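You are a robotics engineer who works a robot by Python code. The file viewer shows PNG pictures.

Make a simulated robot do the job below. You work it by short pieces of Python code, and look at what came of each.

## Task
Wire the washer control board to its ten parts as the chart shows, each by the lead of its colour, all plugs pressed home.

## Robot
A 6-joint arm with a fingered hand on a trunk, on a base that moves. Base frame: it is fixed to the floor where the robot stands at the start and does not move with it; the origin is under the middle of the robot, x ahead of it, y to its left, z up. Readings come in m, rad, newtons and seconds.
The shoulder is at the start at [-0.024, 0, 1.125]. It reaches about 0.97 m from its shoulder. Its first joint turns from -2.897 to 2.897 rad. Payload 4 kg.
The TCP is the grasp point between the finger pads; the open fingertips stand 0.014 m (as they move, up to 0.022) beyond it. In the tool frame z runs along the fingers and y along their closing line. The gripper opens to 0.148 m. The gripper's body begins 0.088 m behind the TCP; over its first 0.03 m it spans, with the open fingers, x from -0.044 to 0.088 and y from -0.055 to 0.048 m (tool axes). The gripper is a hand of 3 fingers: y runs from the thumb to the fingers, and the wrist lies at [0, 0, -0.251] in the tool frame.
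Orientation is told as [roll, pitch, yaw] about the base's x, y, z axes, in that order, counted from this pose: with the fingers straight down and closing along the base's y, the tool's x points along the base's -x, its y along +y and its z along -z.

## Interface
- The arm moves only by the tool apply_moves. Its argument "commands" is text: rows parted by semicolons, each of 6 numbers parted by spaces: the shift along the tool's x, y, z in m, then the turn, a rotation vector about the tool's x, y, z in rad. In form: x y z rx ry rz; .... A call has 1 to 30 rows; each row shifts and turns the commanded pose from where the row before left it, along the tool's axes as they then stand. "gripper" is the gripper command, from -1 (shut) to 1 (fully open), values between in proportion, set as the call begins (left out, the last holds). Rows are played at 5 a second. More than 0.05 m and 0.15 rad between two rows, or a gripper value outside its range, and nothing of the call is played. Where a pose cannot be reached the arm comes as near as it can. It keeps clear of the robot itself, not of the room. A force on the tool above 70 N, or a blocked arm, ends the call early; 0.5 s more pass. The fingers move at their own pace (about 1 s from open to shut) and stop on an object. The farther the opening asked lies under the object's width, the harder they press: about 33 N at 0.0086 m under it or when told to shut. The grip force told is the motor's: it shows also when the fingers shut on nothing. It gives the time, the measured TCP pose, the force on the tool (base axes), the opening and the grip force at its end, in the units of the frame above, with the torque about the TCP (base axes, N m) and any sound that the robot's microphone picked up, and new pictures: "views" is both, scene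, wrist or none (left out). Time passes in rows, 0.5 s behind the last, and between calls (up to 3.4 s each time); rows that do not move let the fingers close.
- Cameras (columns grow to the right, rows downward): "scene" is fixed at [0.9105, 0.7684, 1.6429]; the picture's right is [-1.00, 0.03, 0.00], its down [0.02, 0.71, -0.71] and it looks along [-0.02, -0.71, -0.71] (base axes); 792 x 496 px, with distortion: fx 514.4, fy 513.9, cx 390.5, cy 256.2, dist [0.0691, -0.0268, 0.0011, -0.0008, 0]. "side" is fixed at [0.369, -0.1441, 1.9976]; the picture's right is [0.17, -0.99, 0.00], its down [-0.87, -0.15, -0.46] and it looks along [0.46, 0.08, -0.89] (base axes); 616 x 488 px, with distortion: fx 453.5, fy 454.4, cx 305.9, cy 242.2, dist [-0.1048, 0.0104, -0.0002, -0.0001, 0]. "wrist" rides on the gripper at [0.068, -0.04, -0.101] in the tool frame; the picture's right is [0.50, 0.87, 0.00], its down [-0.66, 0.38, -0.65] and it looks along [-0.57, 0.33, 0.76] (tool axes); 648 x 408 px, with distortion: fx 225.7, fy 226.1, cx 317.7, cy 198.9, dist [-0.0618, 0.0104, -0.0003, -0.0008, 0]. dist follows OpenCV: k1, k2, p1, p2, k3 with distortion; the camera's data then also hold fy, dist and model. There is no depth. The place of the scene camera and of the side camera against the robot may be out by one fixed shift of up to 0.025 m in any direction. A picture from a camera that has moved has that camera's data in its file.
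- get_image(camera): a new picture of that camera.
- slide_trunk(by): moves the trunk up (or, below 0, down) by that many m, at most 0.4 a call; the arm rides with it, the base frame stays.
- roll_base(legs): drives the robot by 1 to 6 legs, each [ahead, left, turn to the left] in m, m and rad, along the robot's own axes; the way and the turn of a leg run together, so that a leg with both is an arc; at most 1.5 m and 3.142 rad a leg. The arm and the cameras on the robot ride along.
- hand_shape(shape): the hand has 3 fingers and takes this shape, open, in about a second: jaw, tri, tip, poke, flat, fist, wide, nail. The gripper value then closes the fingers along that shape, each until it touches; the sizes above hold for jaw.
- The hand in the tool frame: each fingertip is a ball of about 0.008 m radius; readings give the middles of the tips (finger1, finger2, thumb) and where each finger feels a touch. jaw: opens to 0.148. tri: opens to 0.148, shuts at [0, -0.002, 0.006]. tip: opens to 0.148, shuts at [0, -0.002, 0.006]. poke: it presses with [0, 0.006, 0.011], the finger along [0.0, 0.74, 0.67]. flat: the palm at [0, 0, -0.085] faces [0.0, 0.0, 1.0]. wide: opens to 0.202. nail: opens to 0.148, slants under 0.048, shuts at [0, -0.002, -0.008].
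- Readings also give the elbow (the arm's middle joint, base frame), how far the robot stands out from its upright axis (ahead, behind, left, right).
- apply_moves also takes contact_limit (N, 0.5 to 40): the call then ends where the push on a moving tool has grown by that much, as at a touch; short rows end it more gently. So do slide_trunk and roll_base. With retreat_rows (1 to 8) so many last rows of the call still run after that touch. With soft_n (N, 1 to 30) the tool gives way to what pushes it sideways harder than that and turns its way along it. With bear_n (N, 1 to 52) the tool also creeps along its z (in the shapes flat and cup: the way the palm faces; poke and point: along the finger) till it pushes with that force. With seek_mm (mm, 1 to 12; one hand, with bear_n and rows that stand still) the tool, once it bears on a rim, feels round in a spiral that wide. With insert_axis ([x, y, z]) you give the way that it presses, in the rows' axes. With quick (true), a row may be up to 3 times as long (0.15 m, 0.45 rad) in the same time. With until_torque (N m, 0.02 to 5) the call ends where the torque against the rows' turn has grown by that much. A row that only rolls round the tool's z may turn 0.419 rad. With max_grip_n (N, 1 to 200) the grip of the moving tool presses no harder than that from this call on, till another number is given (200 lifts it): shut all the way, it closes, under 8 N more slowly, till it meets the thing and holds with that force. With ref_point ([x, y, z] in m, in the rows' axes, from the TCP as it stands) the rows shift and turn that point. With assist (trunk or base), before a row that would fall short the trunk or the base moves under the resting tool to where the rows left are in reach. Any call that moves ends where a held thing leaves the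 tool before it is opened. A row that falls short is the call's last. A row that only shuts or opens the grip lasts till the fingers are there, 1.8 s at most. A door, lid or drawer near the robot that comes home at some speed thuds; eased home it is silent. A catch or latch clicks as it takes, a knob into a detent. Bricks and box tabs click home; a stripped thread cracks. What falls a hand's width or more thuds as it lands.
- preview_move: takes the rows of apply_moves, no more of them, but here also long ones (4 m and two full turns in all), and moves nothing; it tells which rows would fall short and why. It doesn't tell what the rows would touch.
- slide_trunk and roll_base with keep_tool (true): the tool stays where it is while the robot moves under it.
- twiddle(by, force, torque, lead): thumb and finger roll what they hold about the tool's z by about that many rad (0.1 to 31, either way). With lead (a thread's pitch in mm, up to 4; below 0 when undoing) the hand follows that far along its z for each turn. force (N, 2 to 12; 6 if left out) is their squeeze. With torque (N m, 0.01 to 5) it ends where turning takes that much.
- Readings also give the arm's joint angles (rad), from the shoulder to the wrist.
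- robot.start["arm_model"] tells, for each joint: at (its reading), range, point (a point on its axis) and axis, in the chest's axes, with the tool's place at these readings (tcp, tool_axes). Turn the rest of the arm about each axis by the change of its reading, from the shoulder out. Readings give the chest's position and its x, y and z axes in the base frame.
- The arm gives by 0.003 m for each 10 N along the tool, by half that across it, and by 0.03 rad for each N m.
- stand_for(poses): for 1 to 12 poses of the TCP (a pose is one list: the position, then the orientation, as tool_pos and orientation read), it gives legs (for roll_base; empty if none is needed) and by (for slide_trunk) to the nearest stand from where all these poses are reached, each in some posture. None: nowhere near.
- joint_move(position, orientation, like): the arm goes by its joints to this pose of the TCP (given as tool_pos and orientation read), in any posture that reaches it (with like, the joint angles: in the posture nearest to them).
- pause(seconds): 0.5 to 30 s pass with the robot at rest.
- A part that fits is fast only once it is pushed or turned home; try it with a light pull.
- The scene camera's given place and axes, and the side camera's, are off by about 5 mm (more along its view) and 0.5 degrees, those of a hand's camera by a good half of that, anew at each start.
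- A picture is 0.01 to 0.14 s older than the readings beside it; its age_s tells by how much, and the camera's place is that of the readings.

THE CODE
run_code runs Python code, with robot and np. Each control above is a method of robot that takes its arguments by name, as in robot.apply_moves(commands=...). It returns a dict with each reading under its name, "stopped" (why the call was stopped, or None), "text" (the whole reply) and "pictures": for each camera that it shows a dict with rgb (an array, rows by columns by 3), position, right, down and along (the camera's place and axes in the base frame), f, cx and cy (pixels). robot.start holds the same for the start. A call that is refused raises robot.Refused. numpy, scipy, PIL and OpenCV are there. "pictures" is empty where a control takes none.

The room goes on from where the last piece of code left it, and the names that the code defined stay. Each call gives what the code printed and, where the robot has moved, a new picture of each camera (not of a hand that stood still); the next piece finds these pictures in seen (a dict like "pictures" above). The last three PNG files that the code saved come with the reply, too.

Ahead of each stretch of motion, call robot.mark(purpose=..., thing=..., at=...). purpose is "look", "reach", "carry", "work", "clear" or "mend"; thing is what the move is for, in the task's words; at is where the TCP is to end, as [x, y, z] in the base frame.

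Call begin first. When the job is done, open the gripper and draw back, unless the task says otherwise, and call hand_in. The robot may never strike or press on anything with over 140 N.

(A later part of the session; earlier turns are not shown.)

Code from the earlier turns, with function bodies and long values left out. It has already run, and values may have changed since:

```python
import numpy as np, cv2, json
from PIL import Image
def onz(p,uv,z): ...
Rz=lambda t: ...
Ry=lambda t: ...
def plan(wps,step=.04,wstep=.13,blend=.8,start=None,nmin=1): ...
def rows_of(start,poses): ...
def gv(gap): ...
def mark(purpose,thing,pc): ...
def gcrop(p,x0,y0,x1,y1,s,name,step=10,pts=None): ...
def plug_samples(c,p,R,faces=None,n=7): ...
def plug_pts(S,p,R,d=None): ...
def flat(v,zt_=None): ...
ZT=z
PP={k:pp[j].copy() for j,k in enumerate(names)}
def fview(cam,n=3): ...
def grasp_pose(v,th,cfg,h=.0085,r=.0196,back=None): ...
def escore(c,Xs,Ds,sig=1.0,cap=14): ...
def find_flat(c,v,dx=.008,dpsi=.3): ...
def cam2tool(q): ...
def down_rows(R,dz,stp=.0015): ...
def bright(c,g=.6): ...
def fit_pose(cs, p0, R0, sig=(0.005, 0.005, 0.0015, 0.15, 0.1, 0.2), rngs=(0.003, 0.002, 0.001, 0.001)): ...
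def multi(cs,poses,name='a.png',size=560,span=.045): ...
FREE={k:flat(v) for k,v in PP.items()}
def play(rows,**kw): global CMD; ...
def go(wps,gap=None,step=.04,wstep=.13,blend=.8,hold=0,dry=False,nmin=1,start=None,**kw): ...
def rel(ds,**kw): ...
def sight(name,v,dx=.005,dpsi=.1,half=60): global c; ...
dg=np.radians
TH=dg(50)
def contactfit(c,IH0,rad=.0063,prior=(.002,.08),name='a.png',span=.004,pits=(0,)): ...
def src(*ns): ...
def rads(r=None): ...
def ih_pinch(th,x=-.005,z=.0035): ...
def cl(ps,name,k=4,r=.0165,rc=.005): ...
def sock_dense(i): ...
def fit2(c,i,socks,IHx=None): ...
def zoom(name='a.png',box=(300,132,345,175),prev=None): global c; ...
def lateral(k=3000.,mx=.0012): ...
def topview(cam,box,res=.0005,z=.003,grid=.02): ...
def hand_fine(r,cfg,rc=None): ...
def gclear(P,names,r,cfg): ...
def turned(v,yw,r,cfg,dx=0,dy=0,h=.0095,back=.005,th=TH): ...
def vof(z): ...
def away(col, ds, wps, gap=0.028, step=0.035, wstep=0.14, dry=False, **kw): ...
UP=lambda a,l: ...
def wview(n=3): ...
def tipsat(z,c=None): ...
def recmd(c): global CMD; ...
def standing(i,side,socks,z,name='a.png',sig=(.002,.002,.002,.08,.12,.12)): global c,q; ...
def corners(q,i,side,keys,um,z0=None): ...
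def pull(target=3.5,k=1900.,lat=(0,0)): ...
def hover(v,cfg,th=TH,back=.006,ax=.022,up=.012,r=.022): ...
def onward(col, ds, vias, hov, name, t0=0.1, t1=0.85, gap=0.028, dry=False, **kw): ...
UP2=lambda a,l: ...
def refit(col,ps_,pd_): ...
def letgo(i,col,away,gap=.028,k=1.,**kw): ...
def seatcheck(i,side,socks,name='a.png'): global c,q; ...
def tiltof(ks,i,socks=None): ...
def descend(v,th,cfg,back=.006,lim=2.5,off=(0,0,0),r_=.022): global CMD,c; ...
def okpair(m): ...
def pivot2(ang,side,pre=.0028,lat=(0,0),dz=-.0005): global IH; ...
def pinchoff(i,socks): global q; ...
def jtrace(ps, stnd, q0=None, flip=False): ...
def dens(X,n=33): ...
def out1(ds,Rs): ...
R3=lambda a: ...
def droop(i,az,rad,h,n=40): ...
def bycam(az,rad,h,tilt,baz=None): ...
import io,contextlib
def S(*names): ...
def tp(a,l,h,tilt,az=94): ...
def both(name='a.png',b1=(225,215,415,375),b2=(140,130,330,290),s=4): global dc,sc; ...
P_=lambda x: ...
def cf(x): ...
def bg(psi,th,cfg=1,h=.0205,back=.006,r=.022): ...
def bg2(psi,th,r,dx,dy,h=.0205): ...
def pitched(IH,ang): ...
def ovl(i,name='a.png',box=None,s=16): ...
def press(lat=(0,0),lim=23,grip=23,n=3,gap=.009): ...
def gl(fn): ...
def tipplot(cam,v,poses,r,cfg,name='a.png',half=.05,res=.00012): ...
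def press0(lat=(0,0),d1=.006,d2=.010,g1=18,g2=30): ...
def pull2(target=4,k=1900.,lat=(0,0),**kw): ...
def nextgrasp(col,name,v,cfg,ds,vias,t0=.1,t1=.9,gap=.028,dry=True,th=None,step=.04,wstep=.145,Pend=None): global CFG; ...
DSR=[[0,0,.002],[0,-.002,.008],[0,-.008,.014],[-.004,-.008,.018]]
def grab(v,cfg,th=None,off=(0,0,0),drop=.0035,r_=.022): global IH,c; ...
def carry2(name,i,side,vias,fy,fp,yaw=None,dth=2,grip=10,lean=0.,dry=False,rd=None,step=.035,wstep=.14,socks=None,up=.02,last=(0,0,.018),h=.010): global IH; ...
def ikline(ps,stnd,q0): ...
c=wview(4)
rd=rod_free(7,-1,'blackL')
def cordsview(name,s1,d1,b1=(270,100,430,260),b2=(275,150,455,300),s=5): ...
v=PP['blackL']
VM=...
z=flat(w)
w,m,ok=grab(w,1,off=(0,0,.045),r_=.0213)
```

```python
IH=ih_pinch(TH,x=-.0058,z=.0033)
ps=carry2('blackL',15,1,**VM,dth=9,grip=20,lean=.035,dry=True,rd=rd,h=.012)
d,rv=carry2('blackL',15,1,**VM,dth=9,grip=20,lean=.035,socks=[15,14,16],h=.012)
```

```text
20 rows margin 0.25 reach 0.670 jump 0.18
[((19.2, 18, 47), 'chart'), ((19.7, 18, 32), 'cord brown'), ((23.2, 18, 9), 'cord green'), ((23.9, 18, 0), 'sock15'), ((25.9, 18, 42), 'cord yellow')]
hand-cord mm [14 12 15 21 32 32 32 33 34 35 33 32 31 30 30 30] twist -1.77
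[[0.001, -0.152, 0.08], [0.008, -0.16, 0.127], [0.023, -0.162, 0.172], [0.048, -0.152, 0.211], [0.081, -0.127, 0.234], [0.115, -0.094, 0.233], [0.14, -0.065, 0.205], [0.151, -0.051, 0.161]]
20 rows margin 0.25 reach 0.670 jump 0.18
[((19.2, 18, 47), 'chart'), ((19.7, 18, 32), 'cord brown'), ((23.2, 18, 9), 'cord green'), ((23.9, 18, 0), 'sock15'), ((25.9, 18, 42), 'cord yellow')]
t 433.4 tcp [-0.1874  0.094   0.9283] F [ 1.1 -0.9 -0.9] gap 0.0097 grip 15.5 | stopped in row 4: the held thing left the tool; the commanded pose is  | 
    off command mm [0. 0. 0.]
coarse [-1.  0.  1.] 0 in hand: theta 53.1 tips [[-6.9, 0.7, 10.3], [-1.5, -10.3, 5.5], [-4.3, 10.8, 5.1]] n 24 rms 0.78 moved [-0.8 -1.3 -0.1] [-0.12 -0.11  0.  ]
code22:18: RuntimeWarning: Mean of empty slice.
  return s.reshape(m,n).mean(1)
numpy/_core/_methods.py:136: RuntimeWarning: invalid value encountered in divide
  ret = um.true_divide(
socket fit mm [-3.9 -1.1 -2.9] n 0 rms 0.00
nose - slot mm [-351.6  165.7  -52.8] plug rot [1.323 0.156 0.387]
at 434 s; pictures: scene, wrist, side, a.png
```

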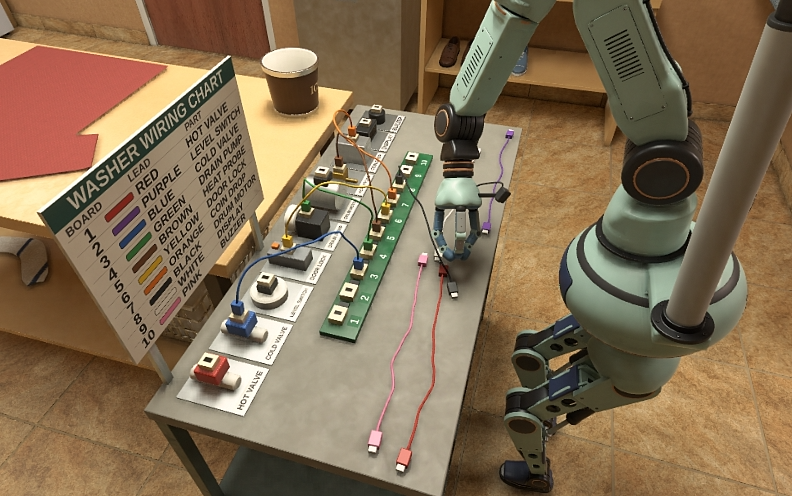

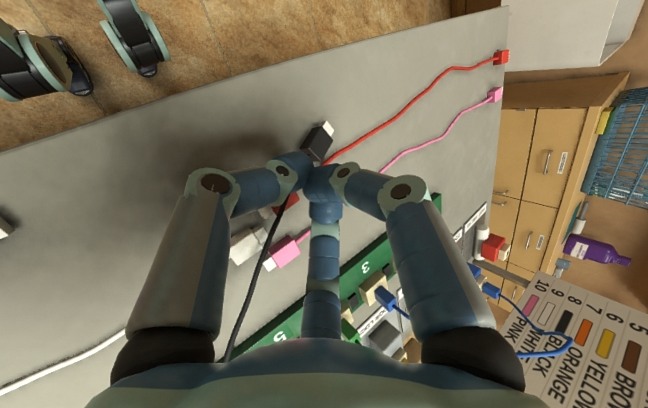

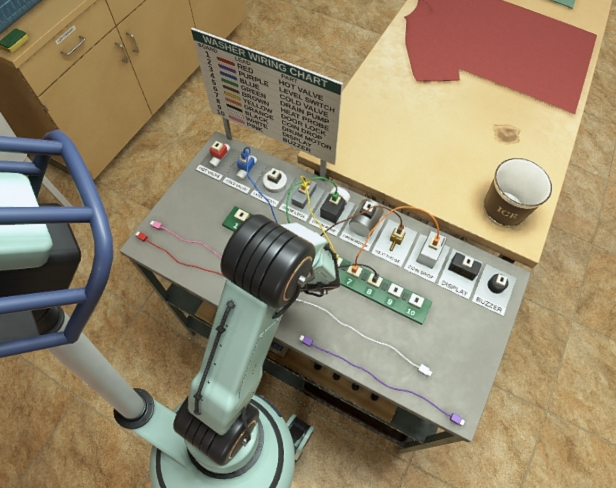

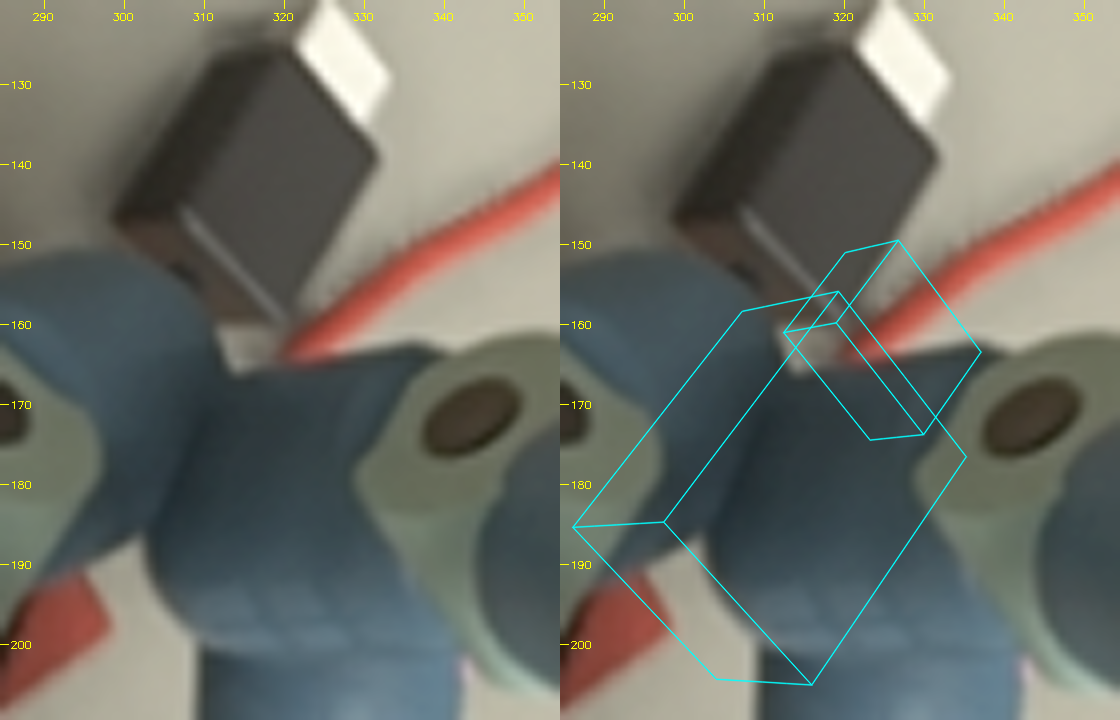

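```python
c=wview(4);sc=fview('scene');X_=onz(c,(319,143),ZT+.012);print(X_)
v=find_flat(c,np.array([X_[0],X_[1],1.9]),dx=.006,dpsi=.3);PP['blackL']=v;FREE['blackL']=flat(v);multi([dict(c,rgb=bright(c,.8)),sc],[flat(v)],'a.png',600,.045)
z=flat(v);print([np.round((onz(c,u,ZT+.002)-z[0])@z[1]*1e3,1).tolist() for u in((353,142),(338,151),(325,161))])
for dy in(0,.05,-.05): print(dy,gclear(grasp_pose(v+[0,0,dy],TH,1,h=.0088,r=.0213,back=.006),['redR'],.0213,1))
```

```text
[-0.1931  0.1359  0.8718]
flat [-0.191   0.1357  2.1294] moved [ 0.0021 -0.0002  0.2294]
[[28.5, -35.3, -4.0], [11.4, -25.9, -4.0], [-4.0, -19.5, -4.0]]
0 [20.9]
0.05 [19.3]
-0.05 [18.6]
at 434 s; pictures: a.png
```

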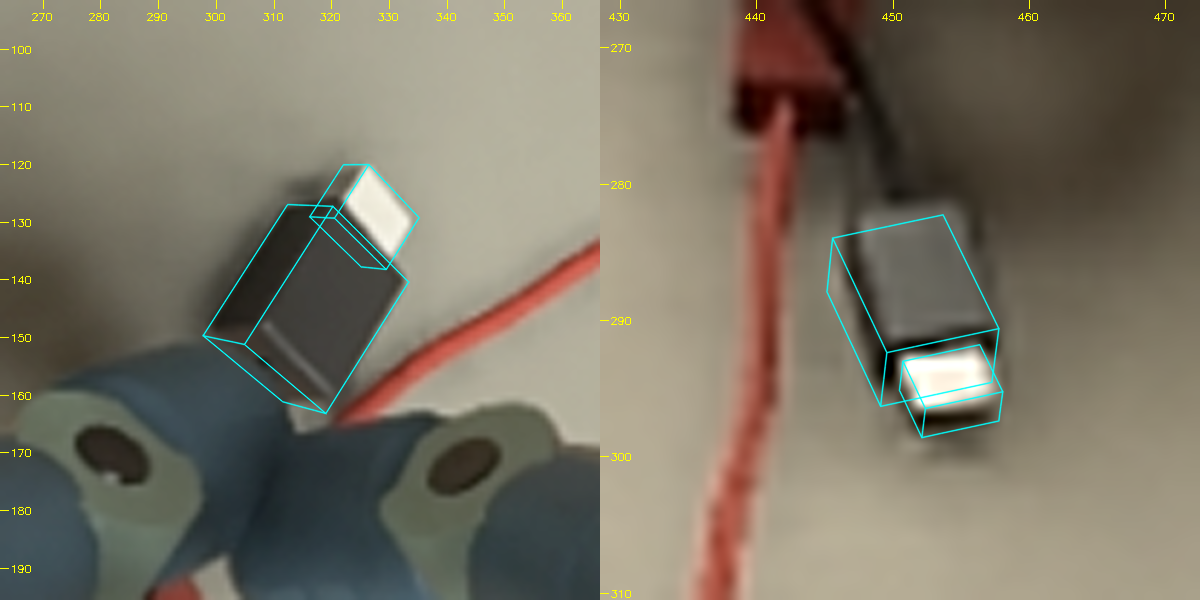

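```python
Image.fromarray(np.hstack([gcrop(dict(c,rgb=bright(c,.6)),290,112,345,167,14,None,5),gcrop(dict(sc,rgb=bright(sc,.6)),432,262,472,302,19,None,5)[:760].repeat(1,0) if False else cv2.resize(gcrop(dict(sc,rgb=bright(sc,.6)),432,262,472,302,19,None,5),(770,770))])).save('b.png')
z=fit_pose([c,sc],flat(v)[0]+[-.001,0,.002],Rz(2.03),sig=(.004,.004,.004,.2,.15,.2),rngs=(.002,.0015,.001,.001));multi([dict(c,rgb=bright(c,.7)),sc],[z],'a.png',600,.045)
```

```text
pose [-0.192   0.1351  0.0082] nose dir [-0.4422  0.8759 -0.193 ] psi 2.038 width dir [-0.892  -0.452  -0.0072] rms 0.59
at 434 s; pictures: b.png, a.png
```

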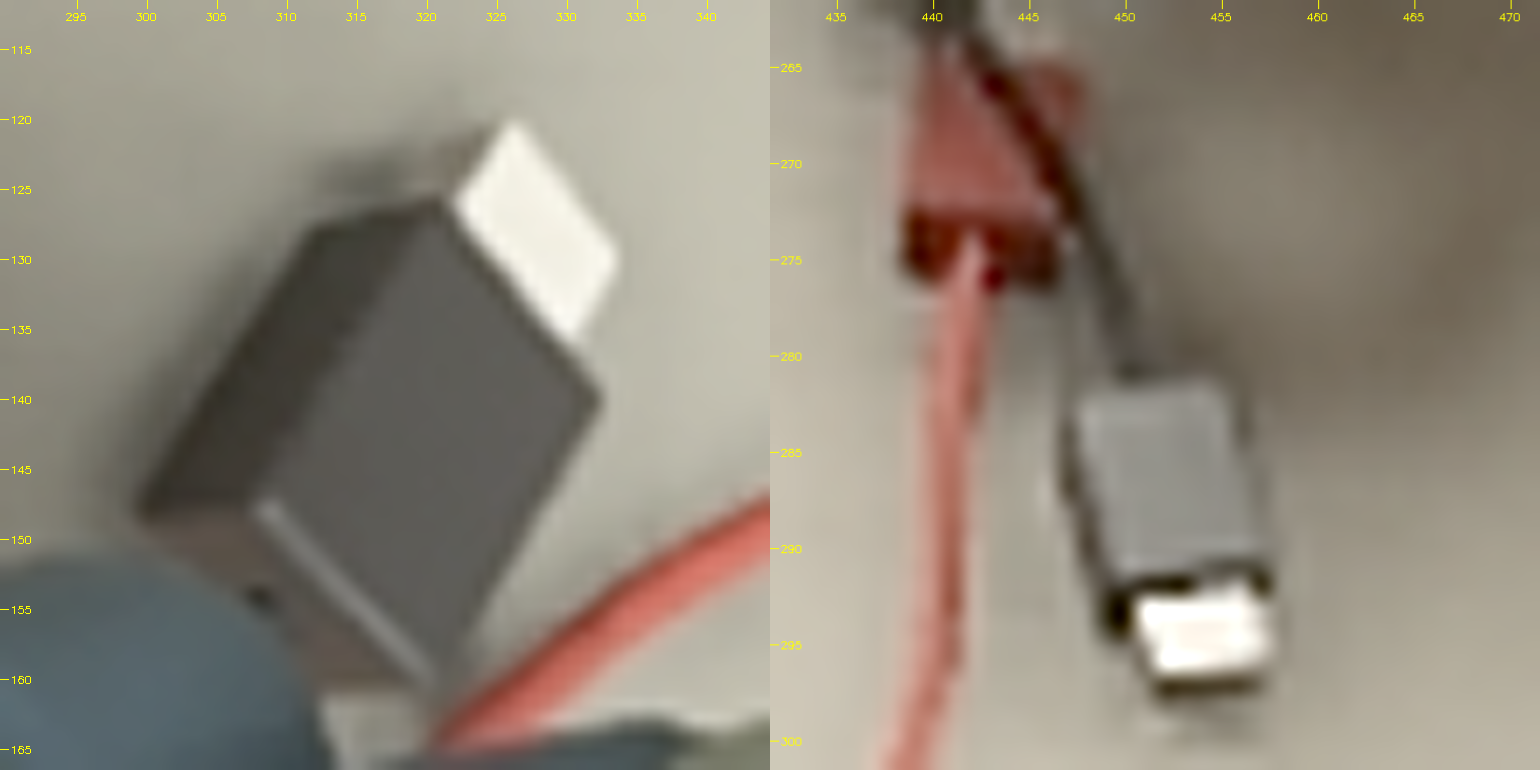

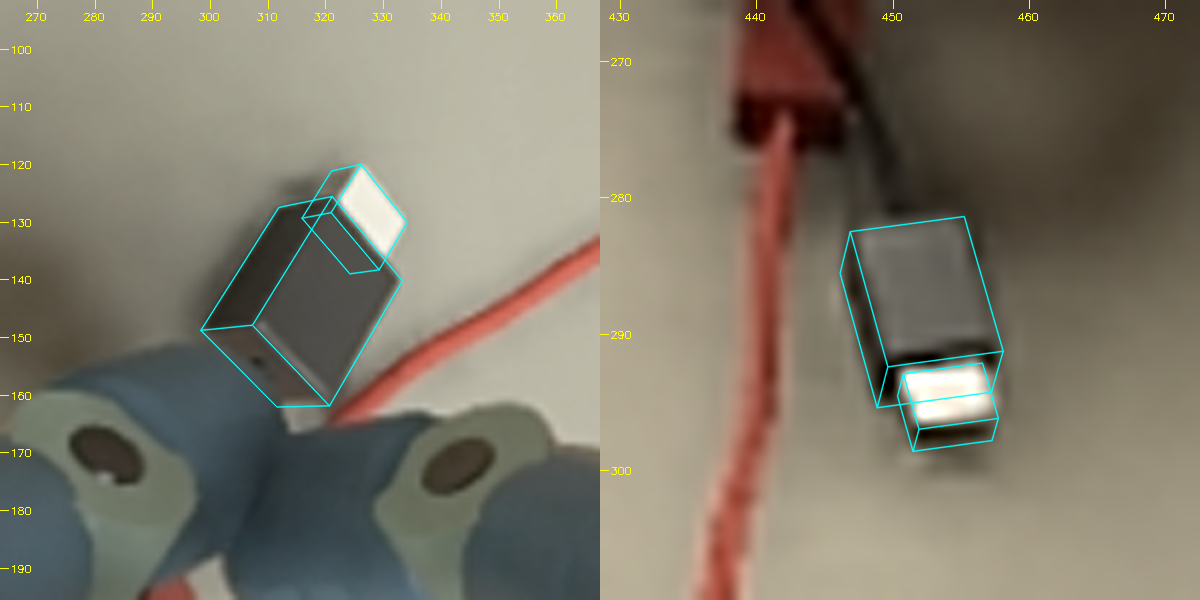

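```python
zb=z;v=np.array([z[0][0],z[0][1],2.038]);FREE['blackL']=zb
hv=hover(v,1,th=dg(47),ax=.016,up=.012,r=.0203)
mark('mend','black lead, plug',hv[0]);r=go([(hv[0]+[0,0,.012],hv[1]),hv],gap=.0245,step=.015,wstep=.12,hold=2)
c=wview(4);sc=fview('scene');z=fit_pose([c],*zb,sig=(.003,.003,.0007,.05,.05,.1),rngs=(.002,.0015,.001,.001));multi([dict(c,rgb=bright(c,.7)),sc],[z],'a.png',600,.045)
```

```text
6 rows margin 0.29 reach 0.404 jump 0.07
t 434.9 tcp [-0.1889  0.1221  0.8999] F [ 0.1 -0.1 -0. ] gap 0.0237 grip 0.1 |  | 
    off command mm [-3.7  0.5 -3.1]
pose [-0.1915  0.1352  0.0082] nose dir [-0.4289  0.8807 -0.2008] psi 2.024 width dir [-0.8977 -0.4403 -0.0136] rms 0.31
at 435 s; pictures: scene, wrist, side, a.png
```

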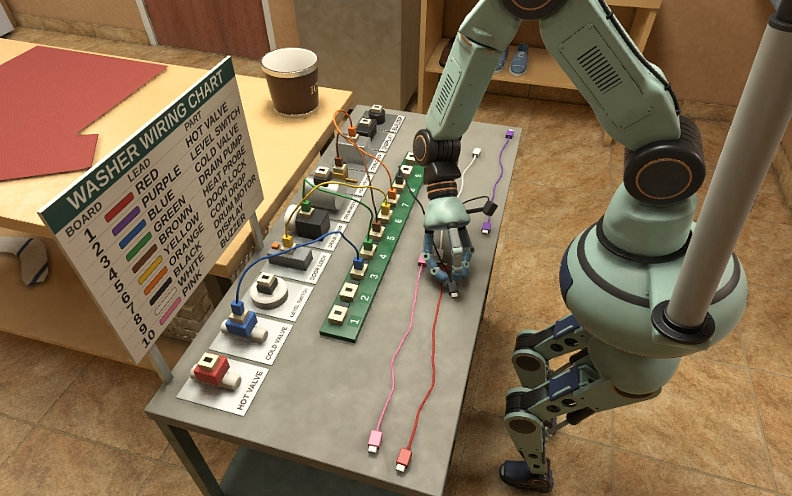

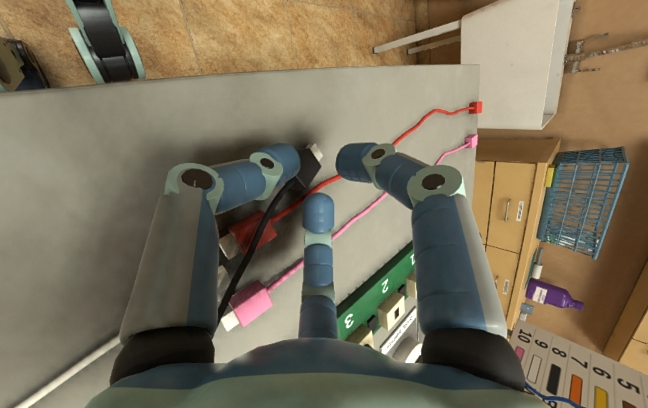

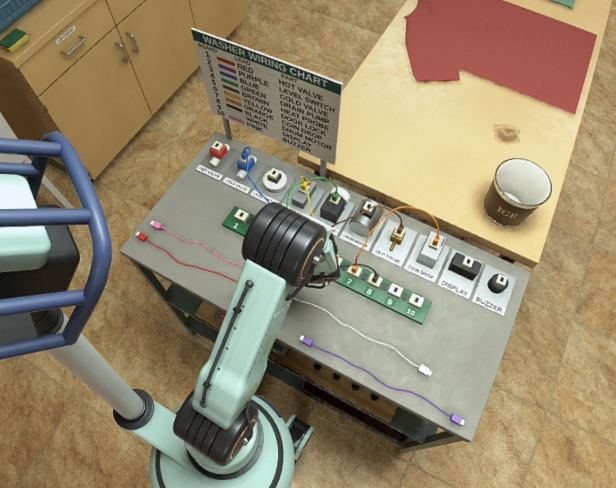

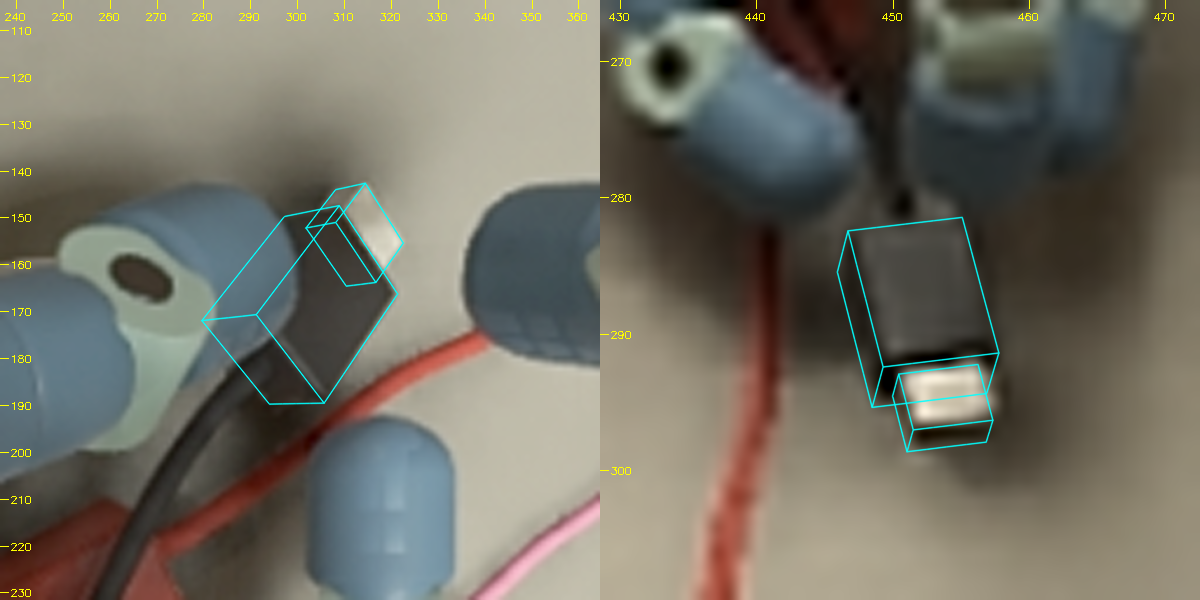

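```python
zb=z;v=np.array([z[0][0],z[0][1],2.024]);zf=flat(v);print([np.round((onz(c,u,ZT+.002)-zf[0])@zf[1]*1e3,1).tolist() for u in((325,181.5),(313,190),(300,200))])
CMD=cam2tool(c);PG=grasp_pose(v,dg(47),1,h=.0092,r=.0203,back=.0055);PG=(PG[0]+zf[1][:,1]*.0007,PG[1])
s0,a=plan([(PG[0]+[0,0,.0105],PG[1])],step=.008,start=CMD);r=play(rows_of(s0,a)+down_rows(PG[1],.012,.0022),contact_limit=2.5)
c=wview(4);z=fit_pose([c],*zb,sig=(.003,.003,.001,.08,.08,.1),rngs=(.002,.0015,.001,.001));print(tipsat(z,c),rads());multi([dict(c,rgb=bright(c,.7)),fview('scene')],[z],'a.png',600,.045)
```

```text
[[13.5, -26.8, -4.0], [0.6, -23.3, -4.0], [-12.8, -20.2, -4.0]]
t 437.3 tcp [-0.1905  0.1322  0.881 ] F [0.3 0.7 2.4] gap 0.0249 grip 0.0 | stopped in row 8: the force on the tool changed by as much as was aske | 
    off command mm [0. 0. 0.]
pose [-0.1906  0.1347  0.0079] nose dir [-0.5333  0.8125 -0.2355] psi 2.152 width dir [-0.8388 -0.5439  0.0229] rms 0.71
[[9.1, -1.5, 28.2], [-7.6, -16.4, 3.7], [-2.6, 18.3, 1.7]] r [20.6 19.3 19.9] touch []
at 438 s; pictures: scene, wrist, side, a.png
```

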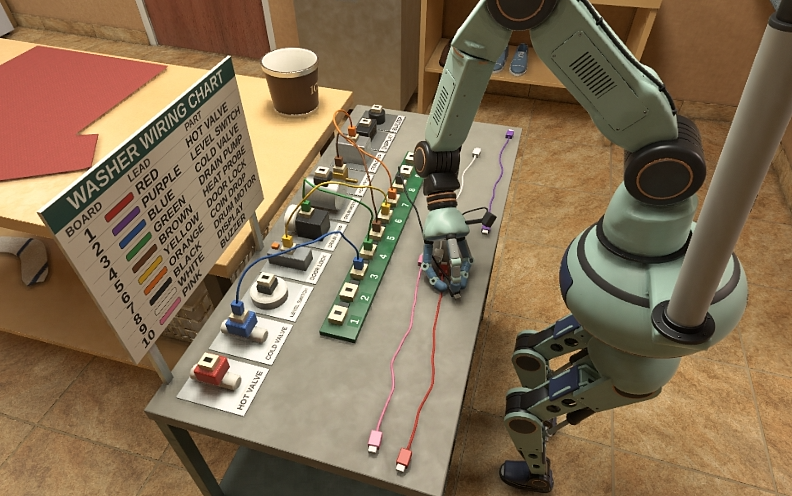

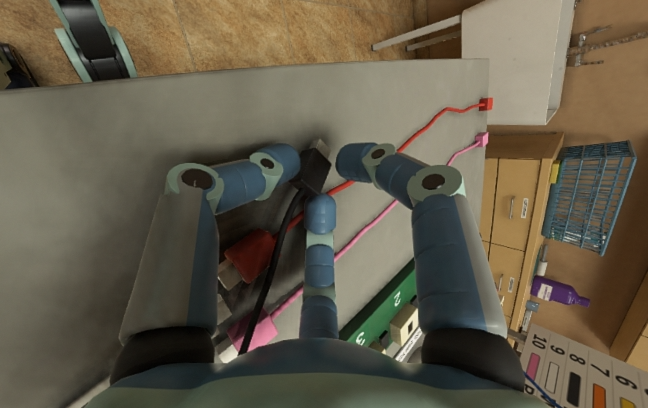

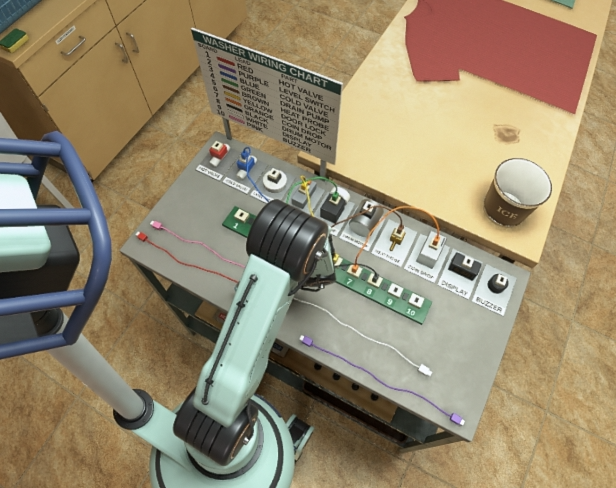

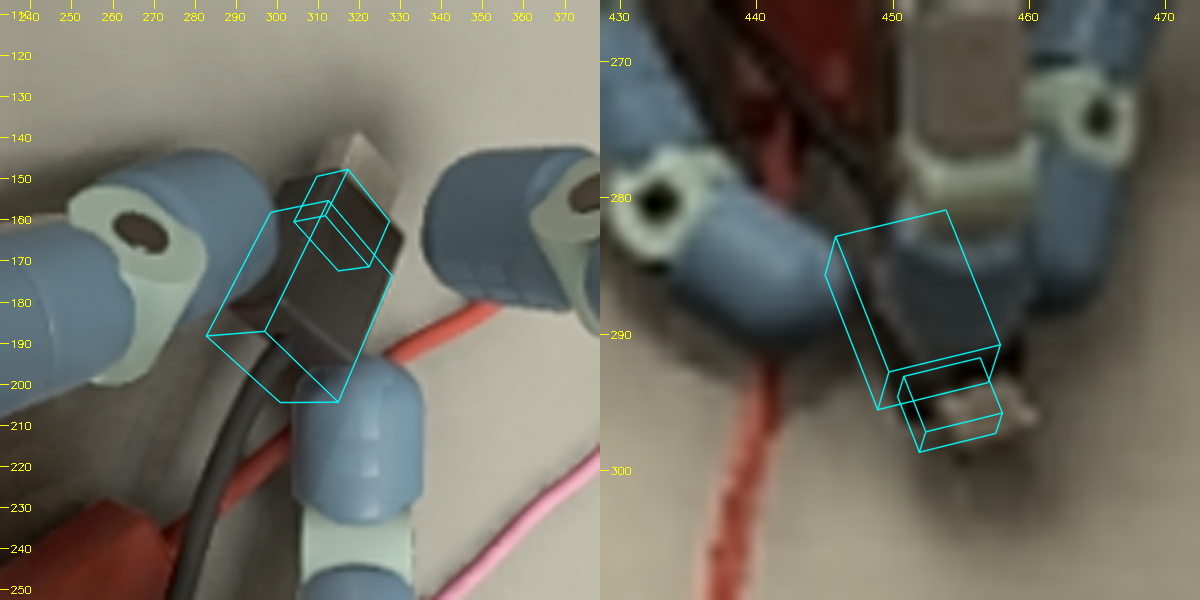

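```python
sc=fview('scene')
Image.fromarray(np.hstack([gcrop(dict(c,rgb=bright(c,.55)),278,132,342,202,12,None,5),cv2.resize(gcrop(dict(sc,rgb=bright(sc,.6)),425,245,475,305,14,None,5),(700,840))])).save('a.png')
best=[]
for dx in(.003,.006,.009):
    for ps_0 in(2.05,2.2):
        for pit in(.1,.25):
            R_=Rz(ps_0)@Ry(pit);p_=zb[0]+Rz(ps_0)@[dx,.002,0];p_[2]=ZT+.006+.011*pit
            b=io.StringIO()
            with contextlib.redirect_stdout(b): zz=fit_pose([c],p_,R_,sig=(.003,.003,.001,.1,.1,.15),rngs=(.002,.0015,.001,.001))
            Xp,Dv=plug_pts(plug_samples(c,*zz),*zz);best.append((float(escore(c,Xp[None],Dv[None],sig=.7,cap=12)[0]),b.getvalue().strip(),zz))
best.sort(key=lambda x:-x[0])
for b in best[:4]: print(round(b[0],2),b[1])
z=best[0][2];print(tipsat(z,c));multi([dict(c,rgb=bright(c,.7)),sc],[z],'b.png',600,.045)
```

```text
8.58 pose [-0.1942  0.1394  0.007 ] nose dir [-0.6017  0.7802 -0.1711] psi 2.228 width dir [-0.7894 -0.6135 -0.0212] rms 0.43
8.39 pose [-0.1942  0.1393  0.0071] nose dir [-0.6008  0.7806 -0.1722] psi 2.227 width dir [-0.79   -0.6127 -0.0212] rms 0.44
8.32 pose [-0.1942  0.1393  0.0071] nose dir [-0.5997  0.7813 -0.1727] psi 2.225 width dir [-0.7909 -0.6116 -0.0202] rms 0.46
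8.32 pose [-0.1942  0.1394  0.007 ] nose dir [-0.6012  0.7805 -0.1714] psi 2.227 width dir [-0.79   -0.6128 -0.0197] rms 0.46
[[4.8, -4.0, 27.3], [-14.5, -16.0, 3.1], [-7.0, 18.3, 2.9]]
at 438 s; pictures: a.png, b.png
```

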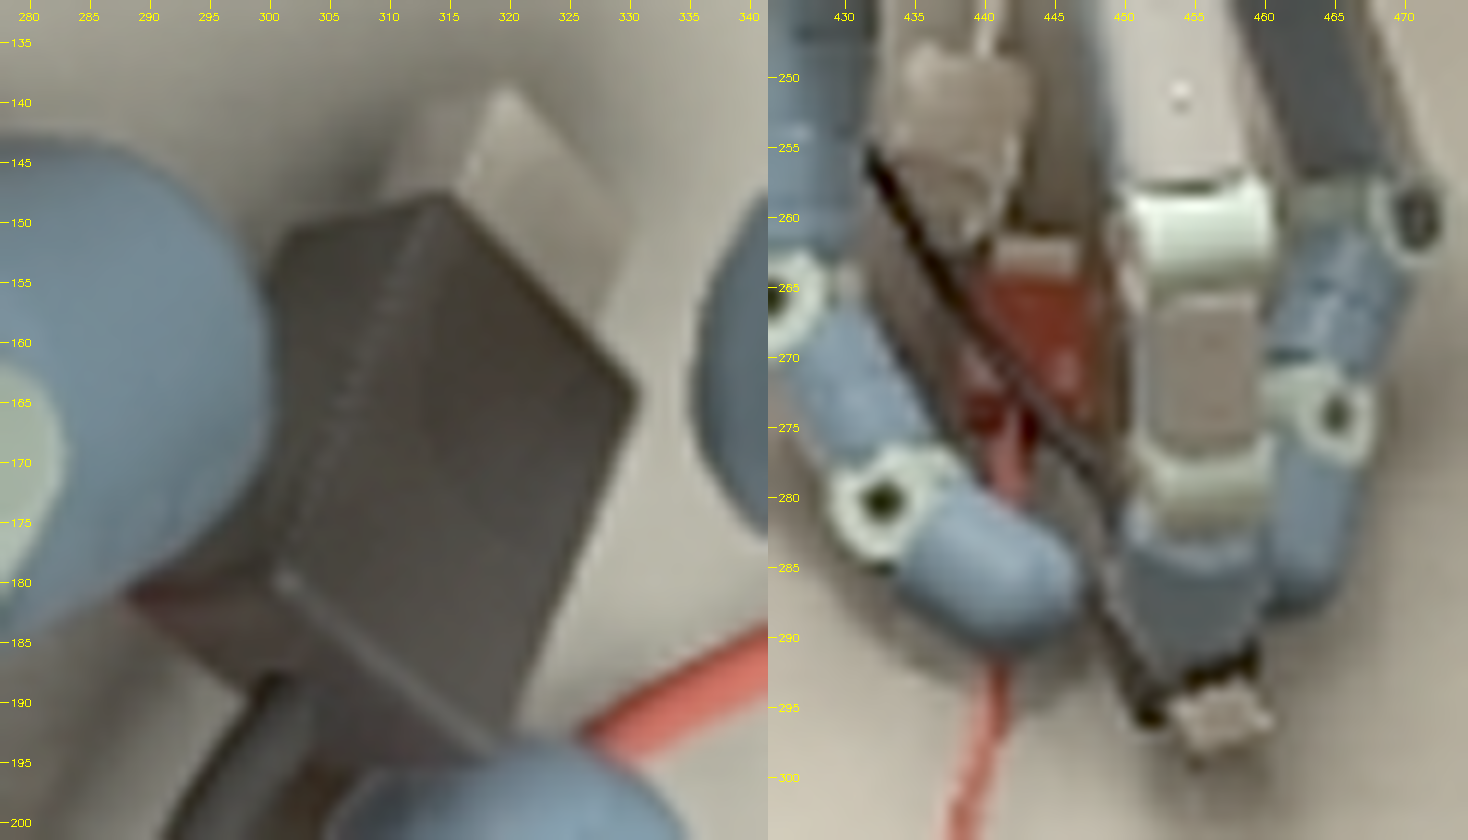

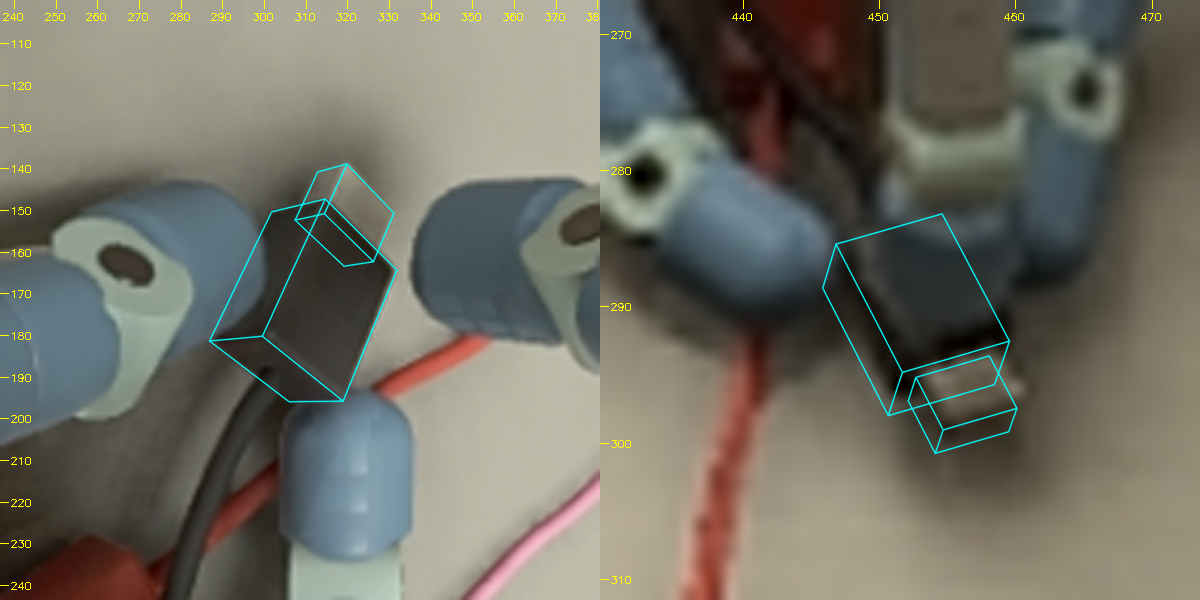

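```python
zb=z;v=np.array([z[0][0],z[0][1],2.2]);zf=flat(v);recmd(c);p0_,R0_=CMD
PG=grasp_pose(v,dg(46),1,h=.0105,r=.0203,back=.0050);PG=(np.r_[(PG[0]-zf[1][:,1]*.0004)[:2],p0_[2]+.0004],PG[1]);print(PG[0]-p0_,cl([PG],'blackL',r=.0203,rc=None))
r=go([PG],step=.0025,wstep=.06,contact_limit=4)
def refitplug(c,z0,sig=(.003,.003,.001,.1,.1,.15),dxs=(-.003,0,.003),dps=(-.08,0,.08)):
    best=[]
    for dx in dxs:
        for dp in dps:
            b=io.StringIO()
            with contextlib.redirect_stdout(b): zz=fit_pose([c],z0[0]+z0[1][:,0]*[dx,dx,0],Rz(dp)@z0[1],sig=sig,rngs=(.002,.0015,.001,.001))
            Xp,Dv=plug_pts(plug_samples(c,*zz),*zz);best.append((float(escore(c,Xp[None],Dv[None],sig=.7,cap=12)[0]),b.getvalue().strip(),zz))
    b=max(best,key=lambda x:x[0]);print(round(b[0],2),b[1]);return b[2]
c=wview(4);z=refitplug(c,zb);print(tipsat(z,c),rads());multi([dict(c,rgb=bright(c,.7)),fview('scene')],[z],'a.png',600,.045)
```

```text
[-0.0026  0.0053  0.0004] [((1.5, 0, 24), 'table'), ((22.4, 0, 30), 'redR'), ((34.4, 0, 21), 'pinkR'), ((38.3, 0, 40), 'whiteL')]
4 rows margin 0.40 reach 0.424 jump 0.05
t 438.7 tcp [-0.1896  0.1326  0.8829] F [-0.2  0.   2.9] gap 0.0245 grip 0.0 | stopped in row 3: the force on the tool changed by as much as was aske | 
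    off command mm [0. 0. 0.]
9.24 pose [-0.1944  0.1395  0.0072] nose dir [-0.6243  0.7636 -0.1648] psi 2.256 width dir [-0.7709 -0.6363 -0.028 ] rms 0.38
[[4.6, -4.3, 29.5], [-15.1, -15.2, 2.5], [-7.9, 17.7, 5.1]] r [20.6 19.5 19.9] touch []
at 439 s; pictures: scene, wrist, side, a.png
```

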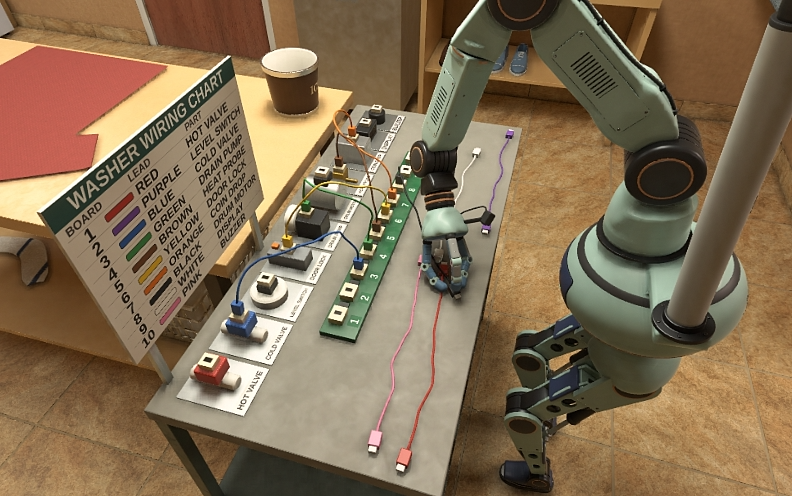

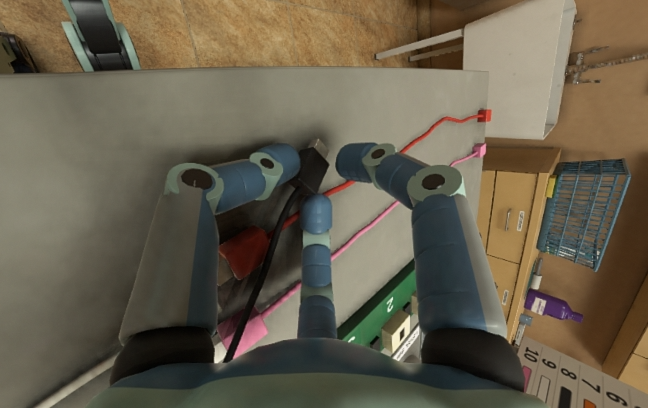

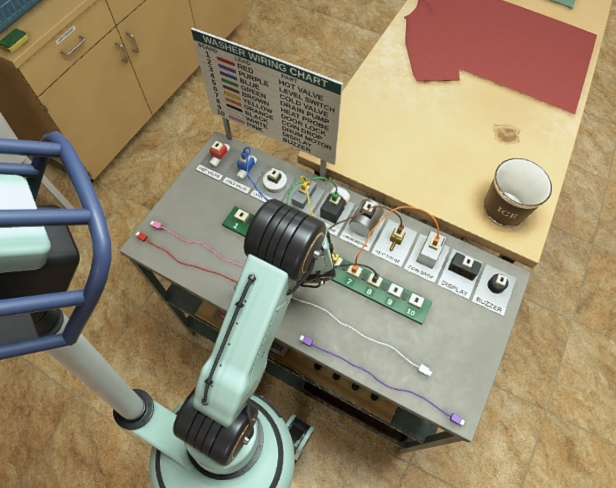

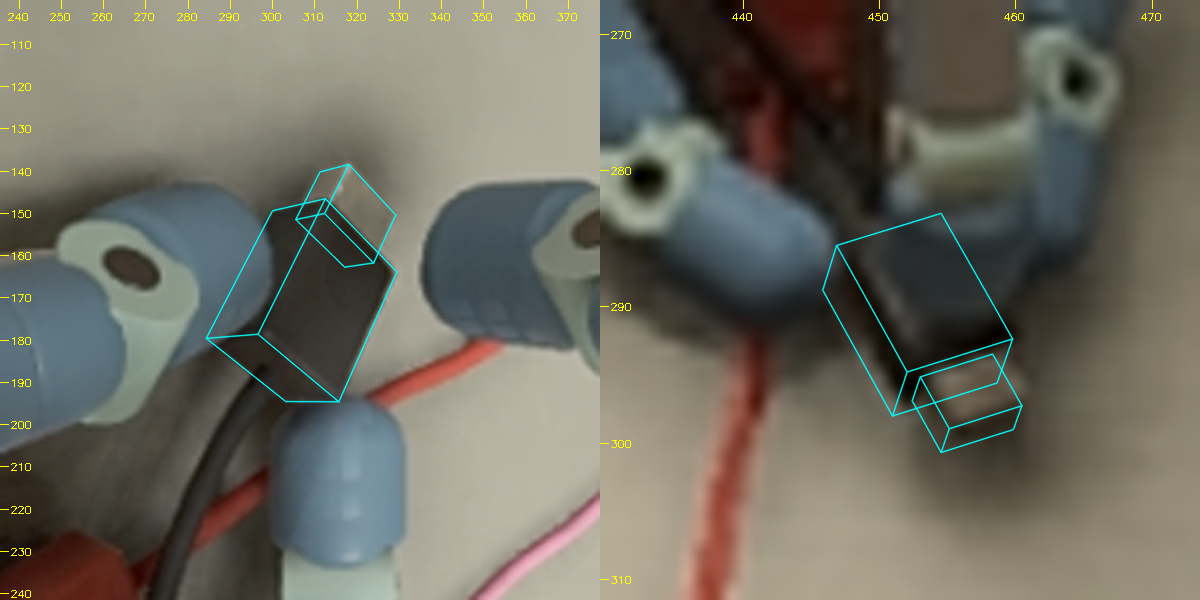

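```python
zb=z;v=np.array([z[0][0],z[0][1],2.2]);zf=flat(v);print([np.round((onz(c,u,ZT+.002)-zf[0])@zf[1]*1e3,1).tolist() for u in((350,182),(335,188),(325,194),(297,212))])
CMD=cam2tool(c);p0_,R0_=CMD
PG=grasp_pose(v,dg(46),1,h=.0100,r=.0203,back=.0045);PG=(PG[0]-zf[1][:,1]*.0005,PG[1])
s0,a=plan([(p0_+[0,0,.004],R0_),(PG[0]+[0,0,.005],PG[1])],step=.003,wstep=.06,blend=.3,start=CMD);r=play(rows_of(s0,a)+down_rows(PG[1],.006,.002),contact_limit=2.5)
c=wview(4);z=refitplug(c,zb);print(tipsat(z,c),rads());multi([dict(c,rgb=bright(c,.7)),fview('scene')],[z],'a.png',600,.045)
```

```text
[[21.8, -40.9, -4.0], [8.8, -31.1, -4.0], [-0.1, -26.1, -4.0], [-23.0, -14.3, -4.0]]
t 441.1 tcp [-0.1943  0.1376  0.8802] F [ 0.1 -0.6  0.9] gap 0.0244 grip 0.0 | stopped in row 8: the force on the tool changed by as much as was aske | 
    tips [[0.0176, 0.0107, 0.0055], [-0.017, 0.0102, 0.0061], [0.0004, -0.0199, 0.0062]] touch [None, None, [-0.005, -0.0215, 0.0153]]
    off command mm [0. 0. 0.]
8.14 pose [-0.1969  0.1402  0.0073] nose dir [-0.6736  0.7187 -0.1725] psi 2.324 width dir [-0.7259 -0.6872 -0.0284] rms 0.35
[[10.1, -3.3, 27.3], [-8.2, -16.8, 1.2], [-4.0, 17.7, 2.9]] r [20.6 19.8 19.9] touch [0, 0, 1]
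at 441 s; pictures: scene, wrist, side, a.png
```

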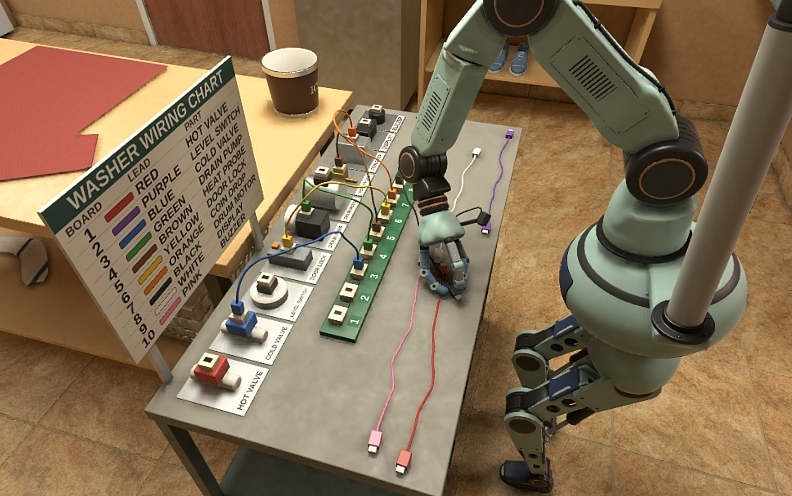

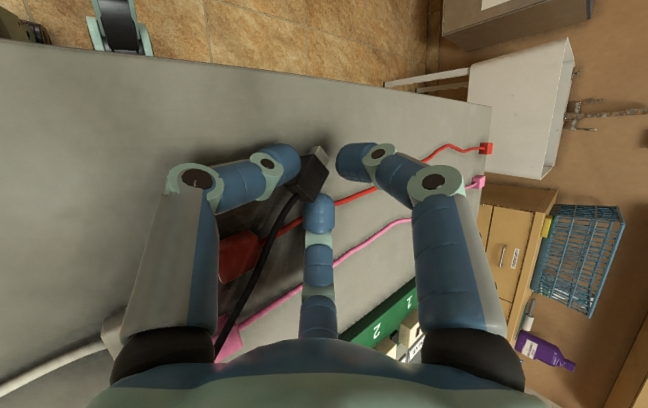

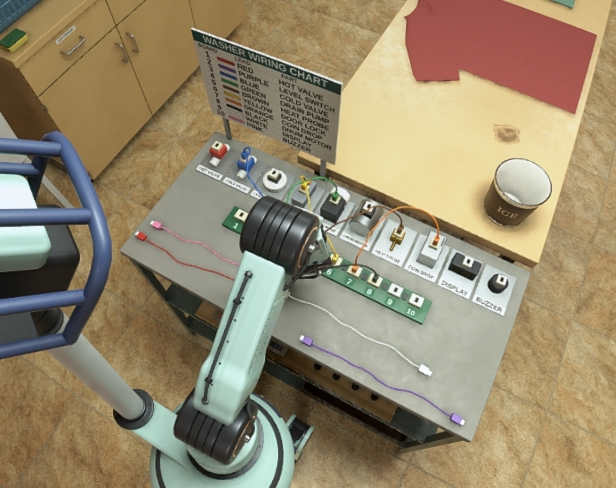

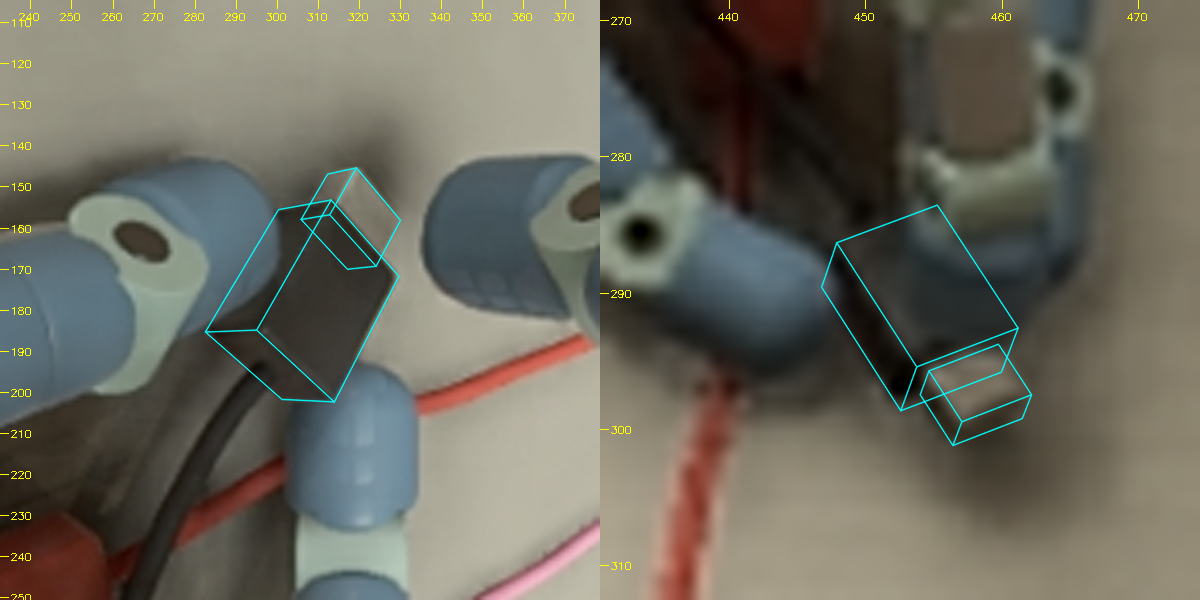

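```python
zb=z;f_=z[1][:,0]*[1,1,0]
r=rel([f_*.0008+[0,0,-.0012],f_*.0003+[0,0,-.0008]]+[[0,0,0]]*3,gripper=gv(.009),max_grip_n=5);print(rads())
c=wview(4);p,R=cam2tool(c);IH=(R.T@(zb[0]-p),R.T@zb[1]);IH=contactfit(c,IH,pits=(-.08,-.04,0,.04,.08),span=.003)
```

```text
t 442.2 tcp [-0.1935  0.138   0.8802] F [-0.   0.1 -0.3] gap 0.0143 grip 4.9 |  | 
    tips [[0.0077, 0.0048, 0.0026], [-0.0114, 0.011, 0.0063], [-0.0001, -0.0158, 0.0059]] touch [None, [-0.0097, 0.0065, 0.0061], [-0.002, -0.0108, 0.0069]]
    off command mm [ 1.6 -0.4  2. ]
r [ 9.1 15.8 15.8] touch [0, 1, 1]
coarse [1.5 0.  1. ] -0.04 in hand: theta 59.3 tips [[-1.8, -1.2, 17.5], [-7.0, -14.4, 2.8], [-6.0, 14.7, 2.6]] n 59 rms 0.39 moved [-0.6  2.   0.3] [-0.03  0.11 -0.01]
at 442 s; pictures: scene, wrist, side, a.png
```

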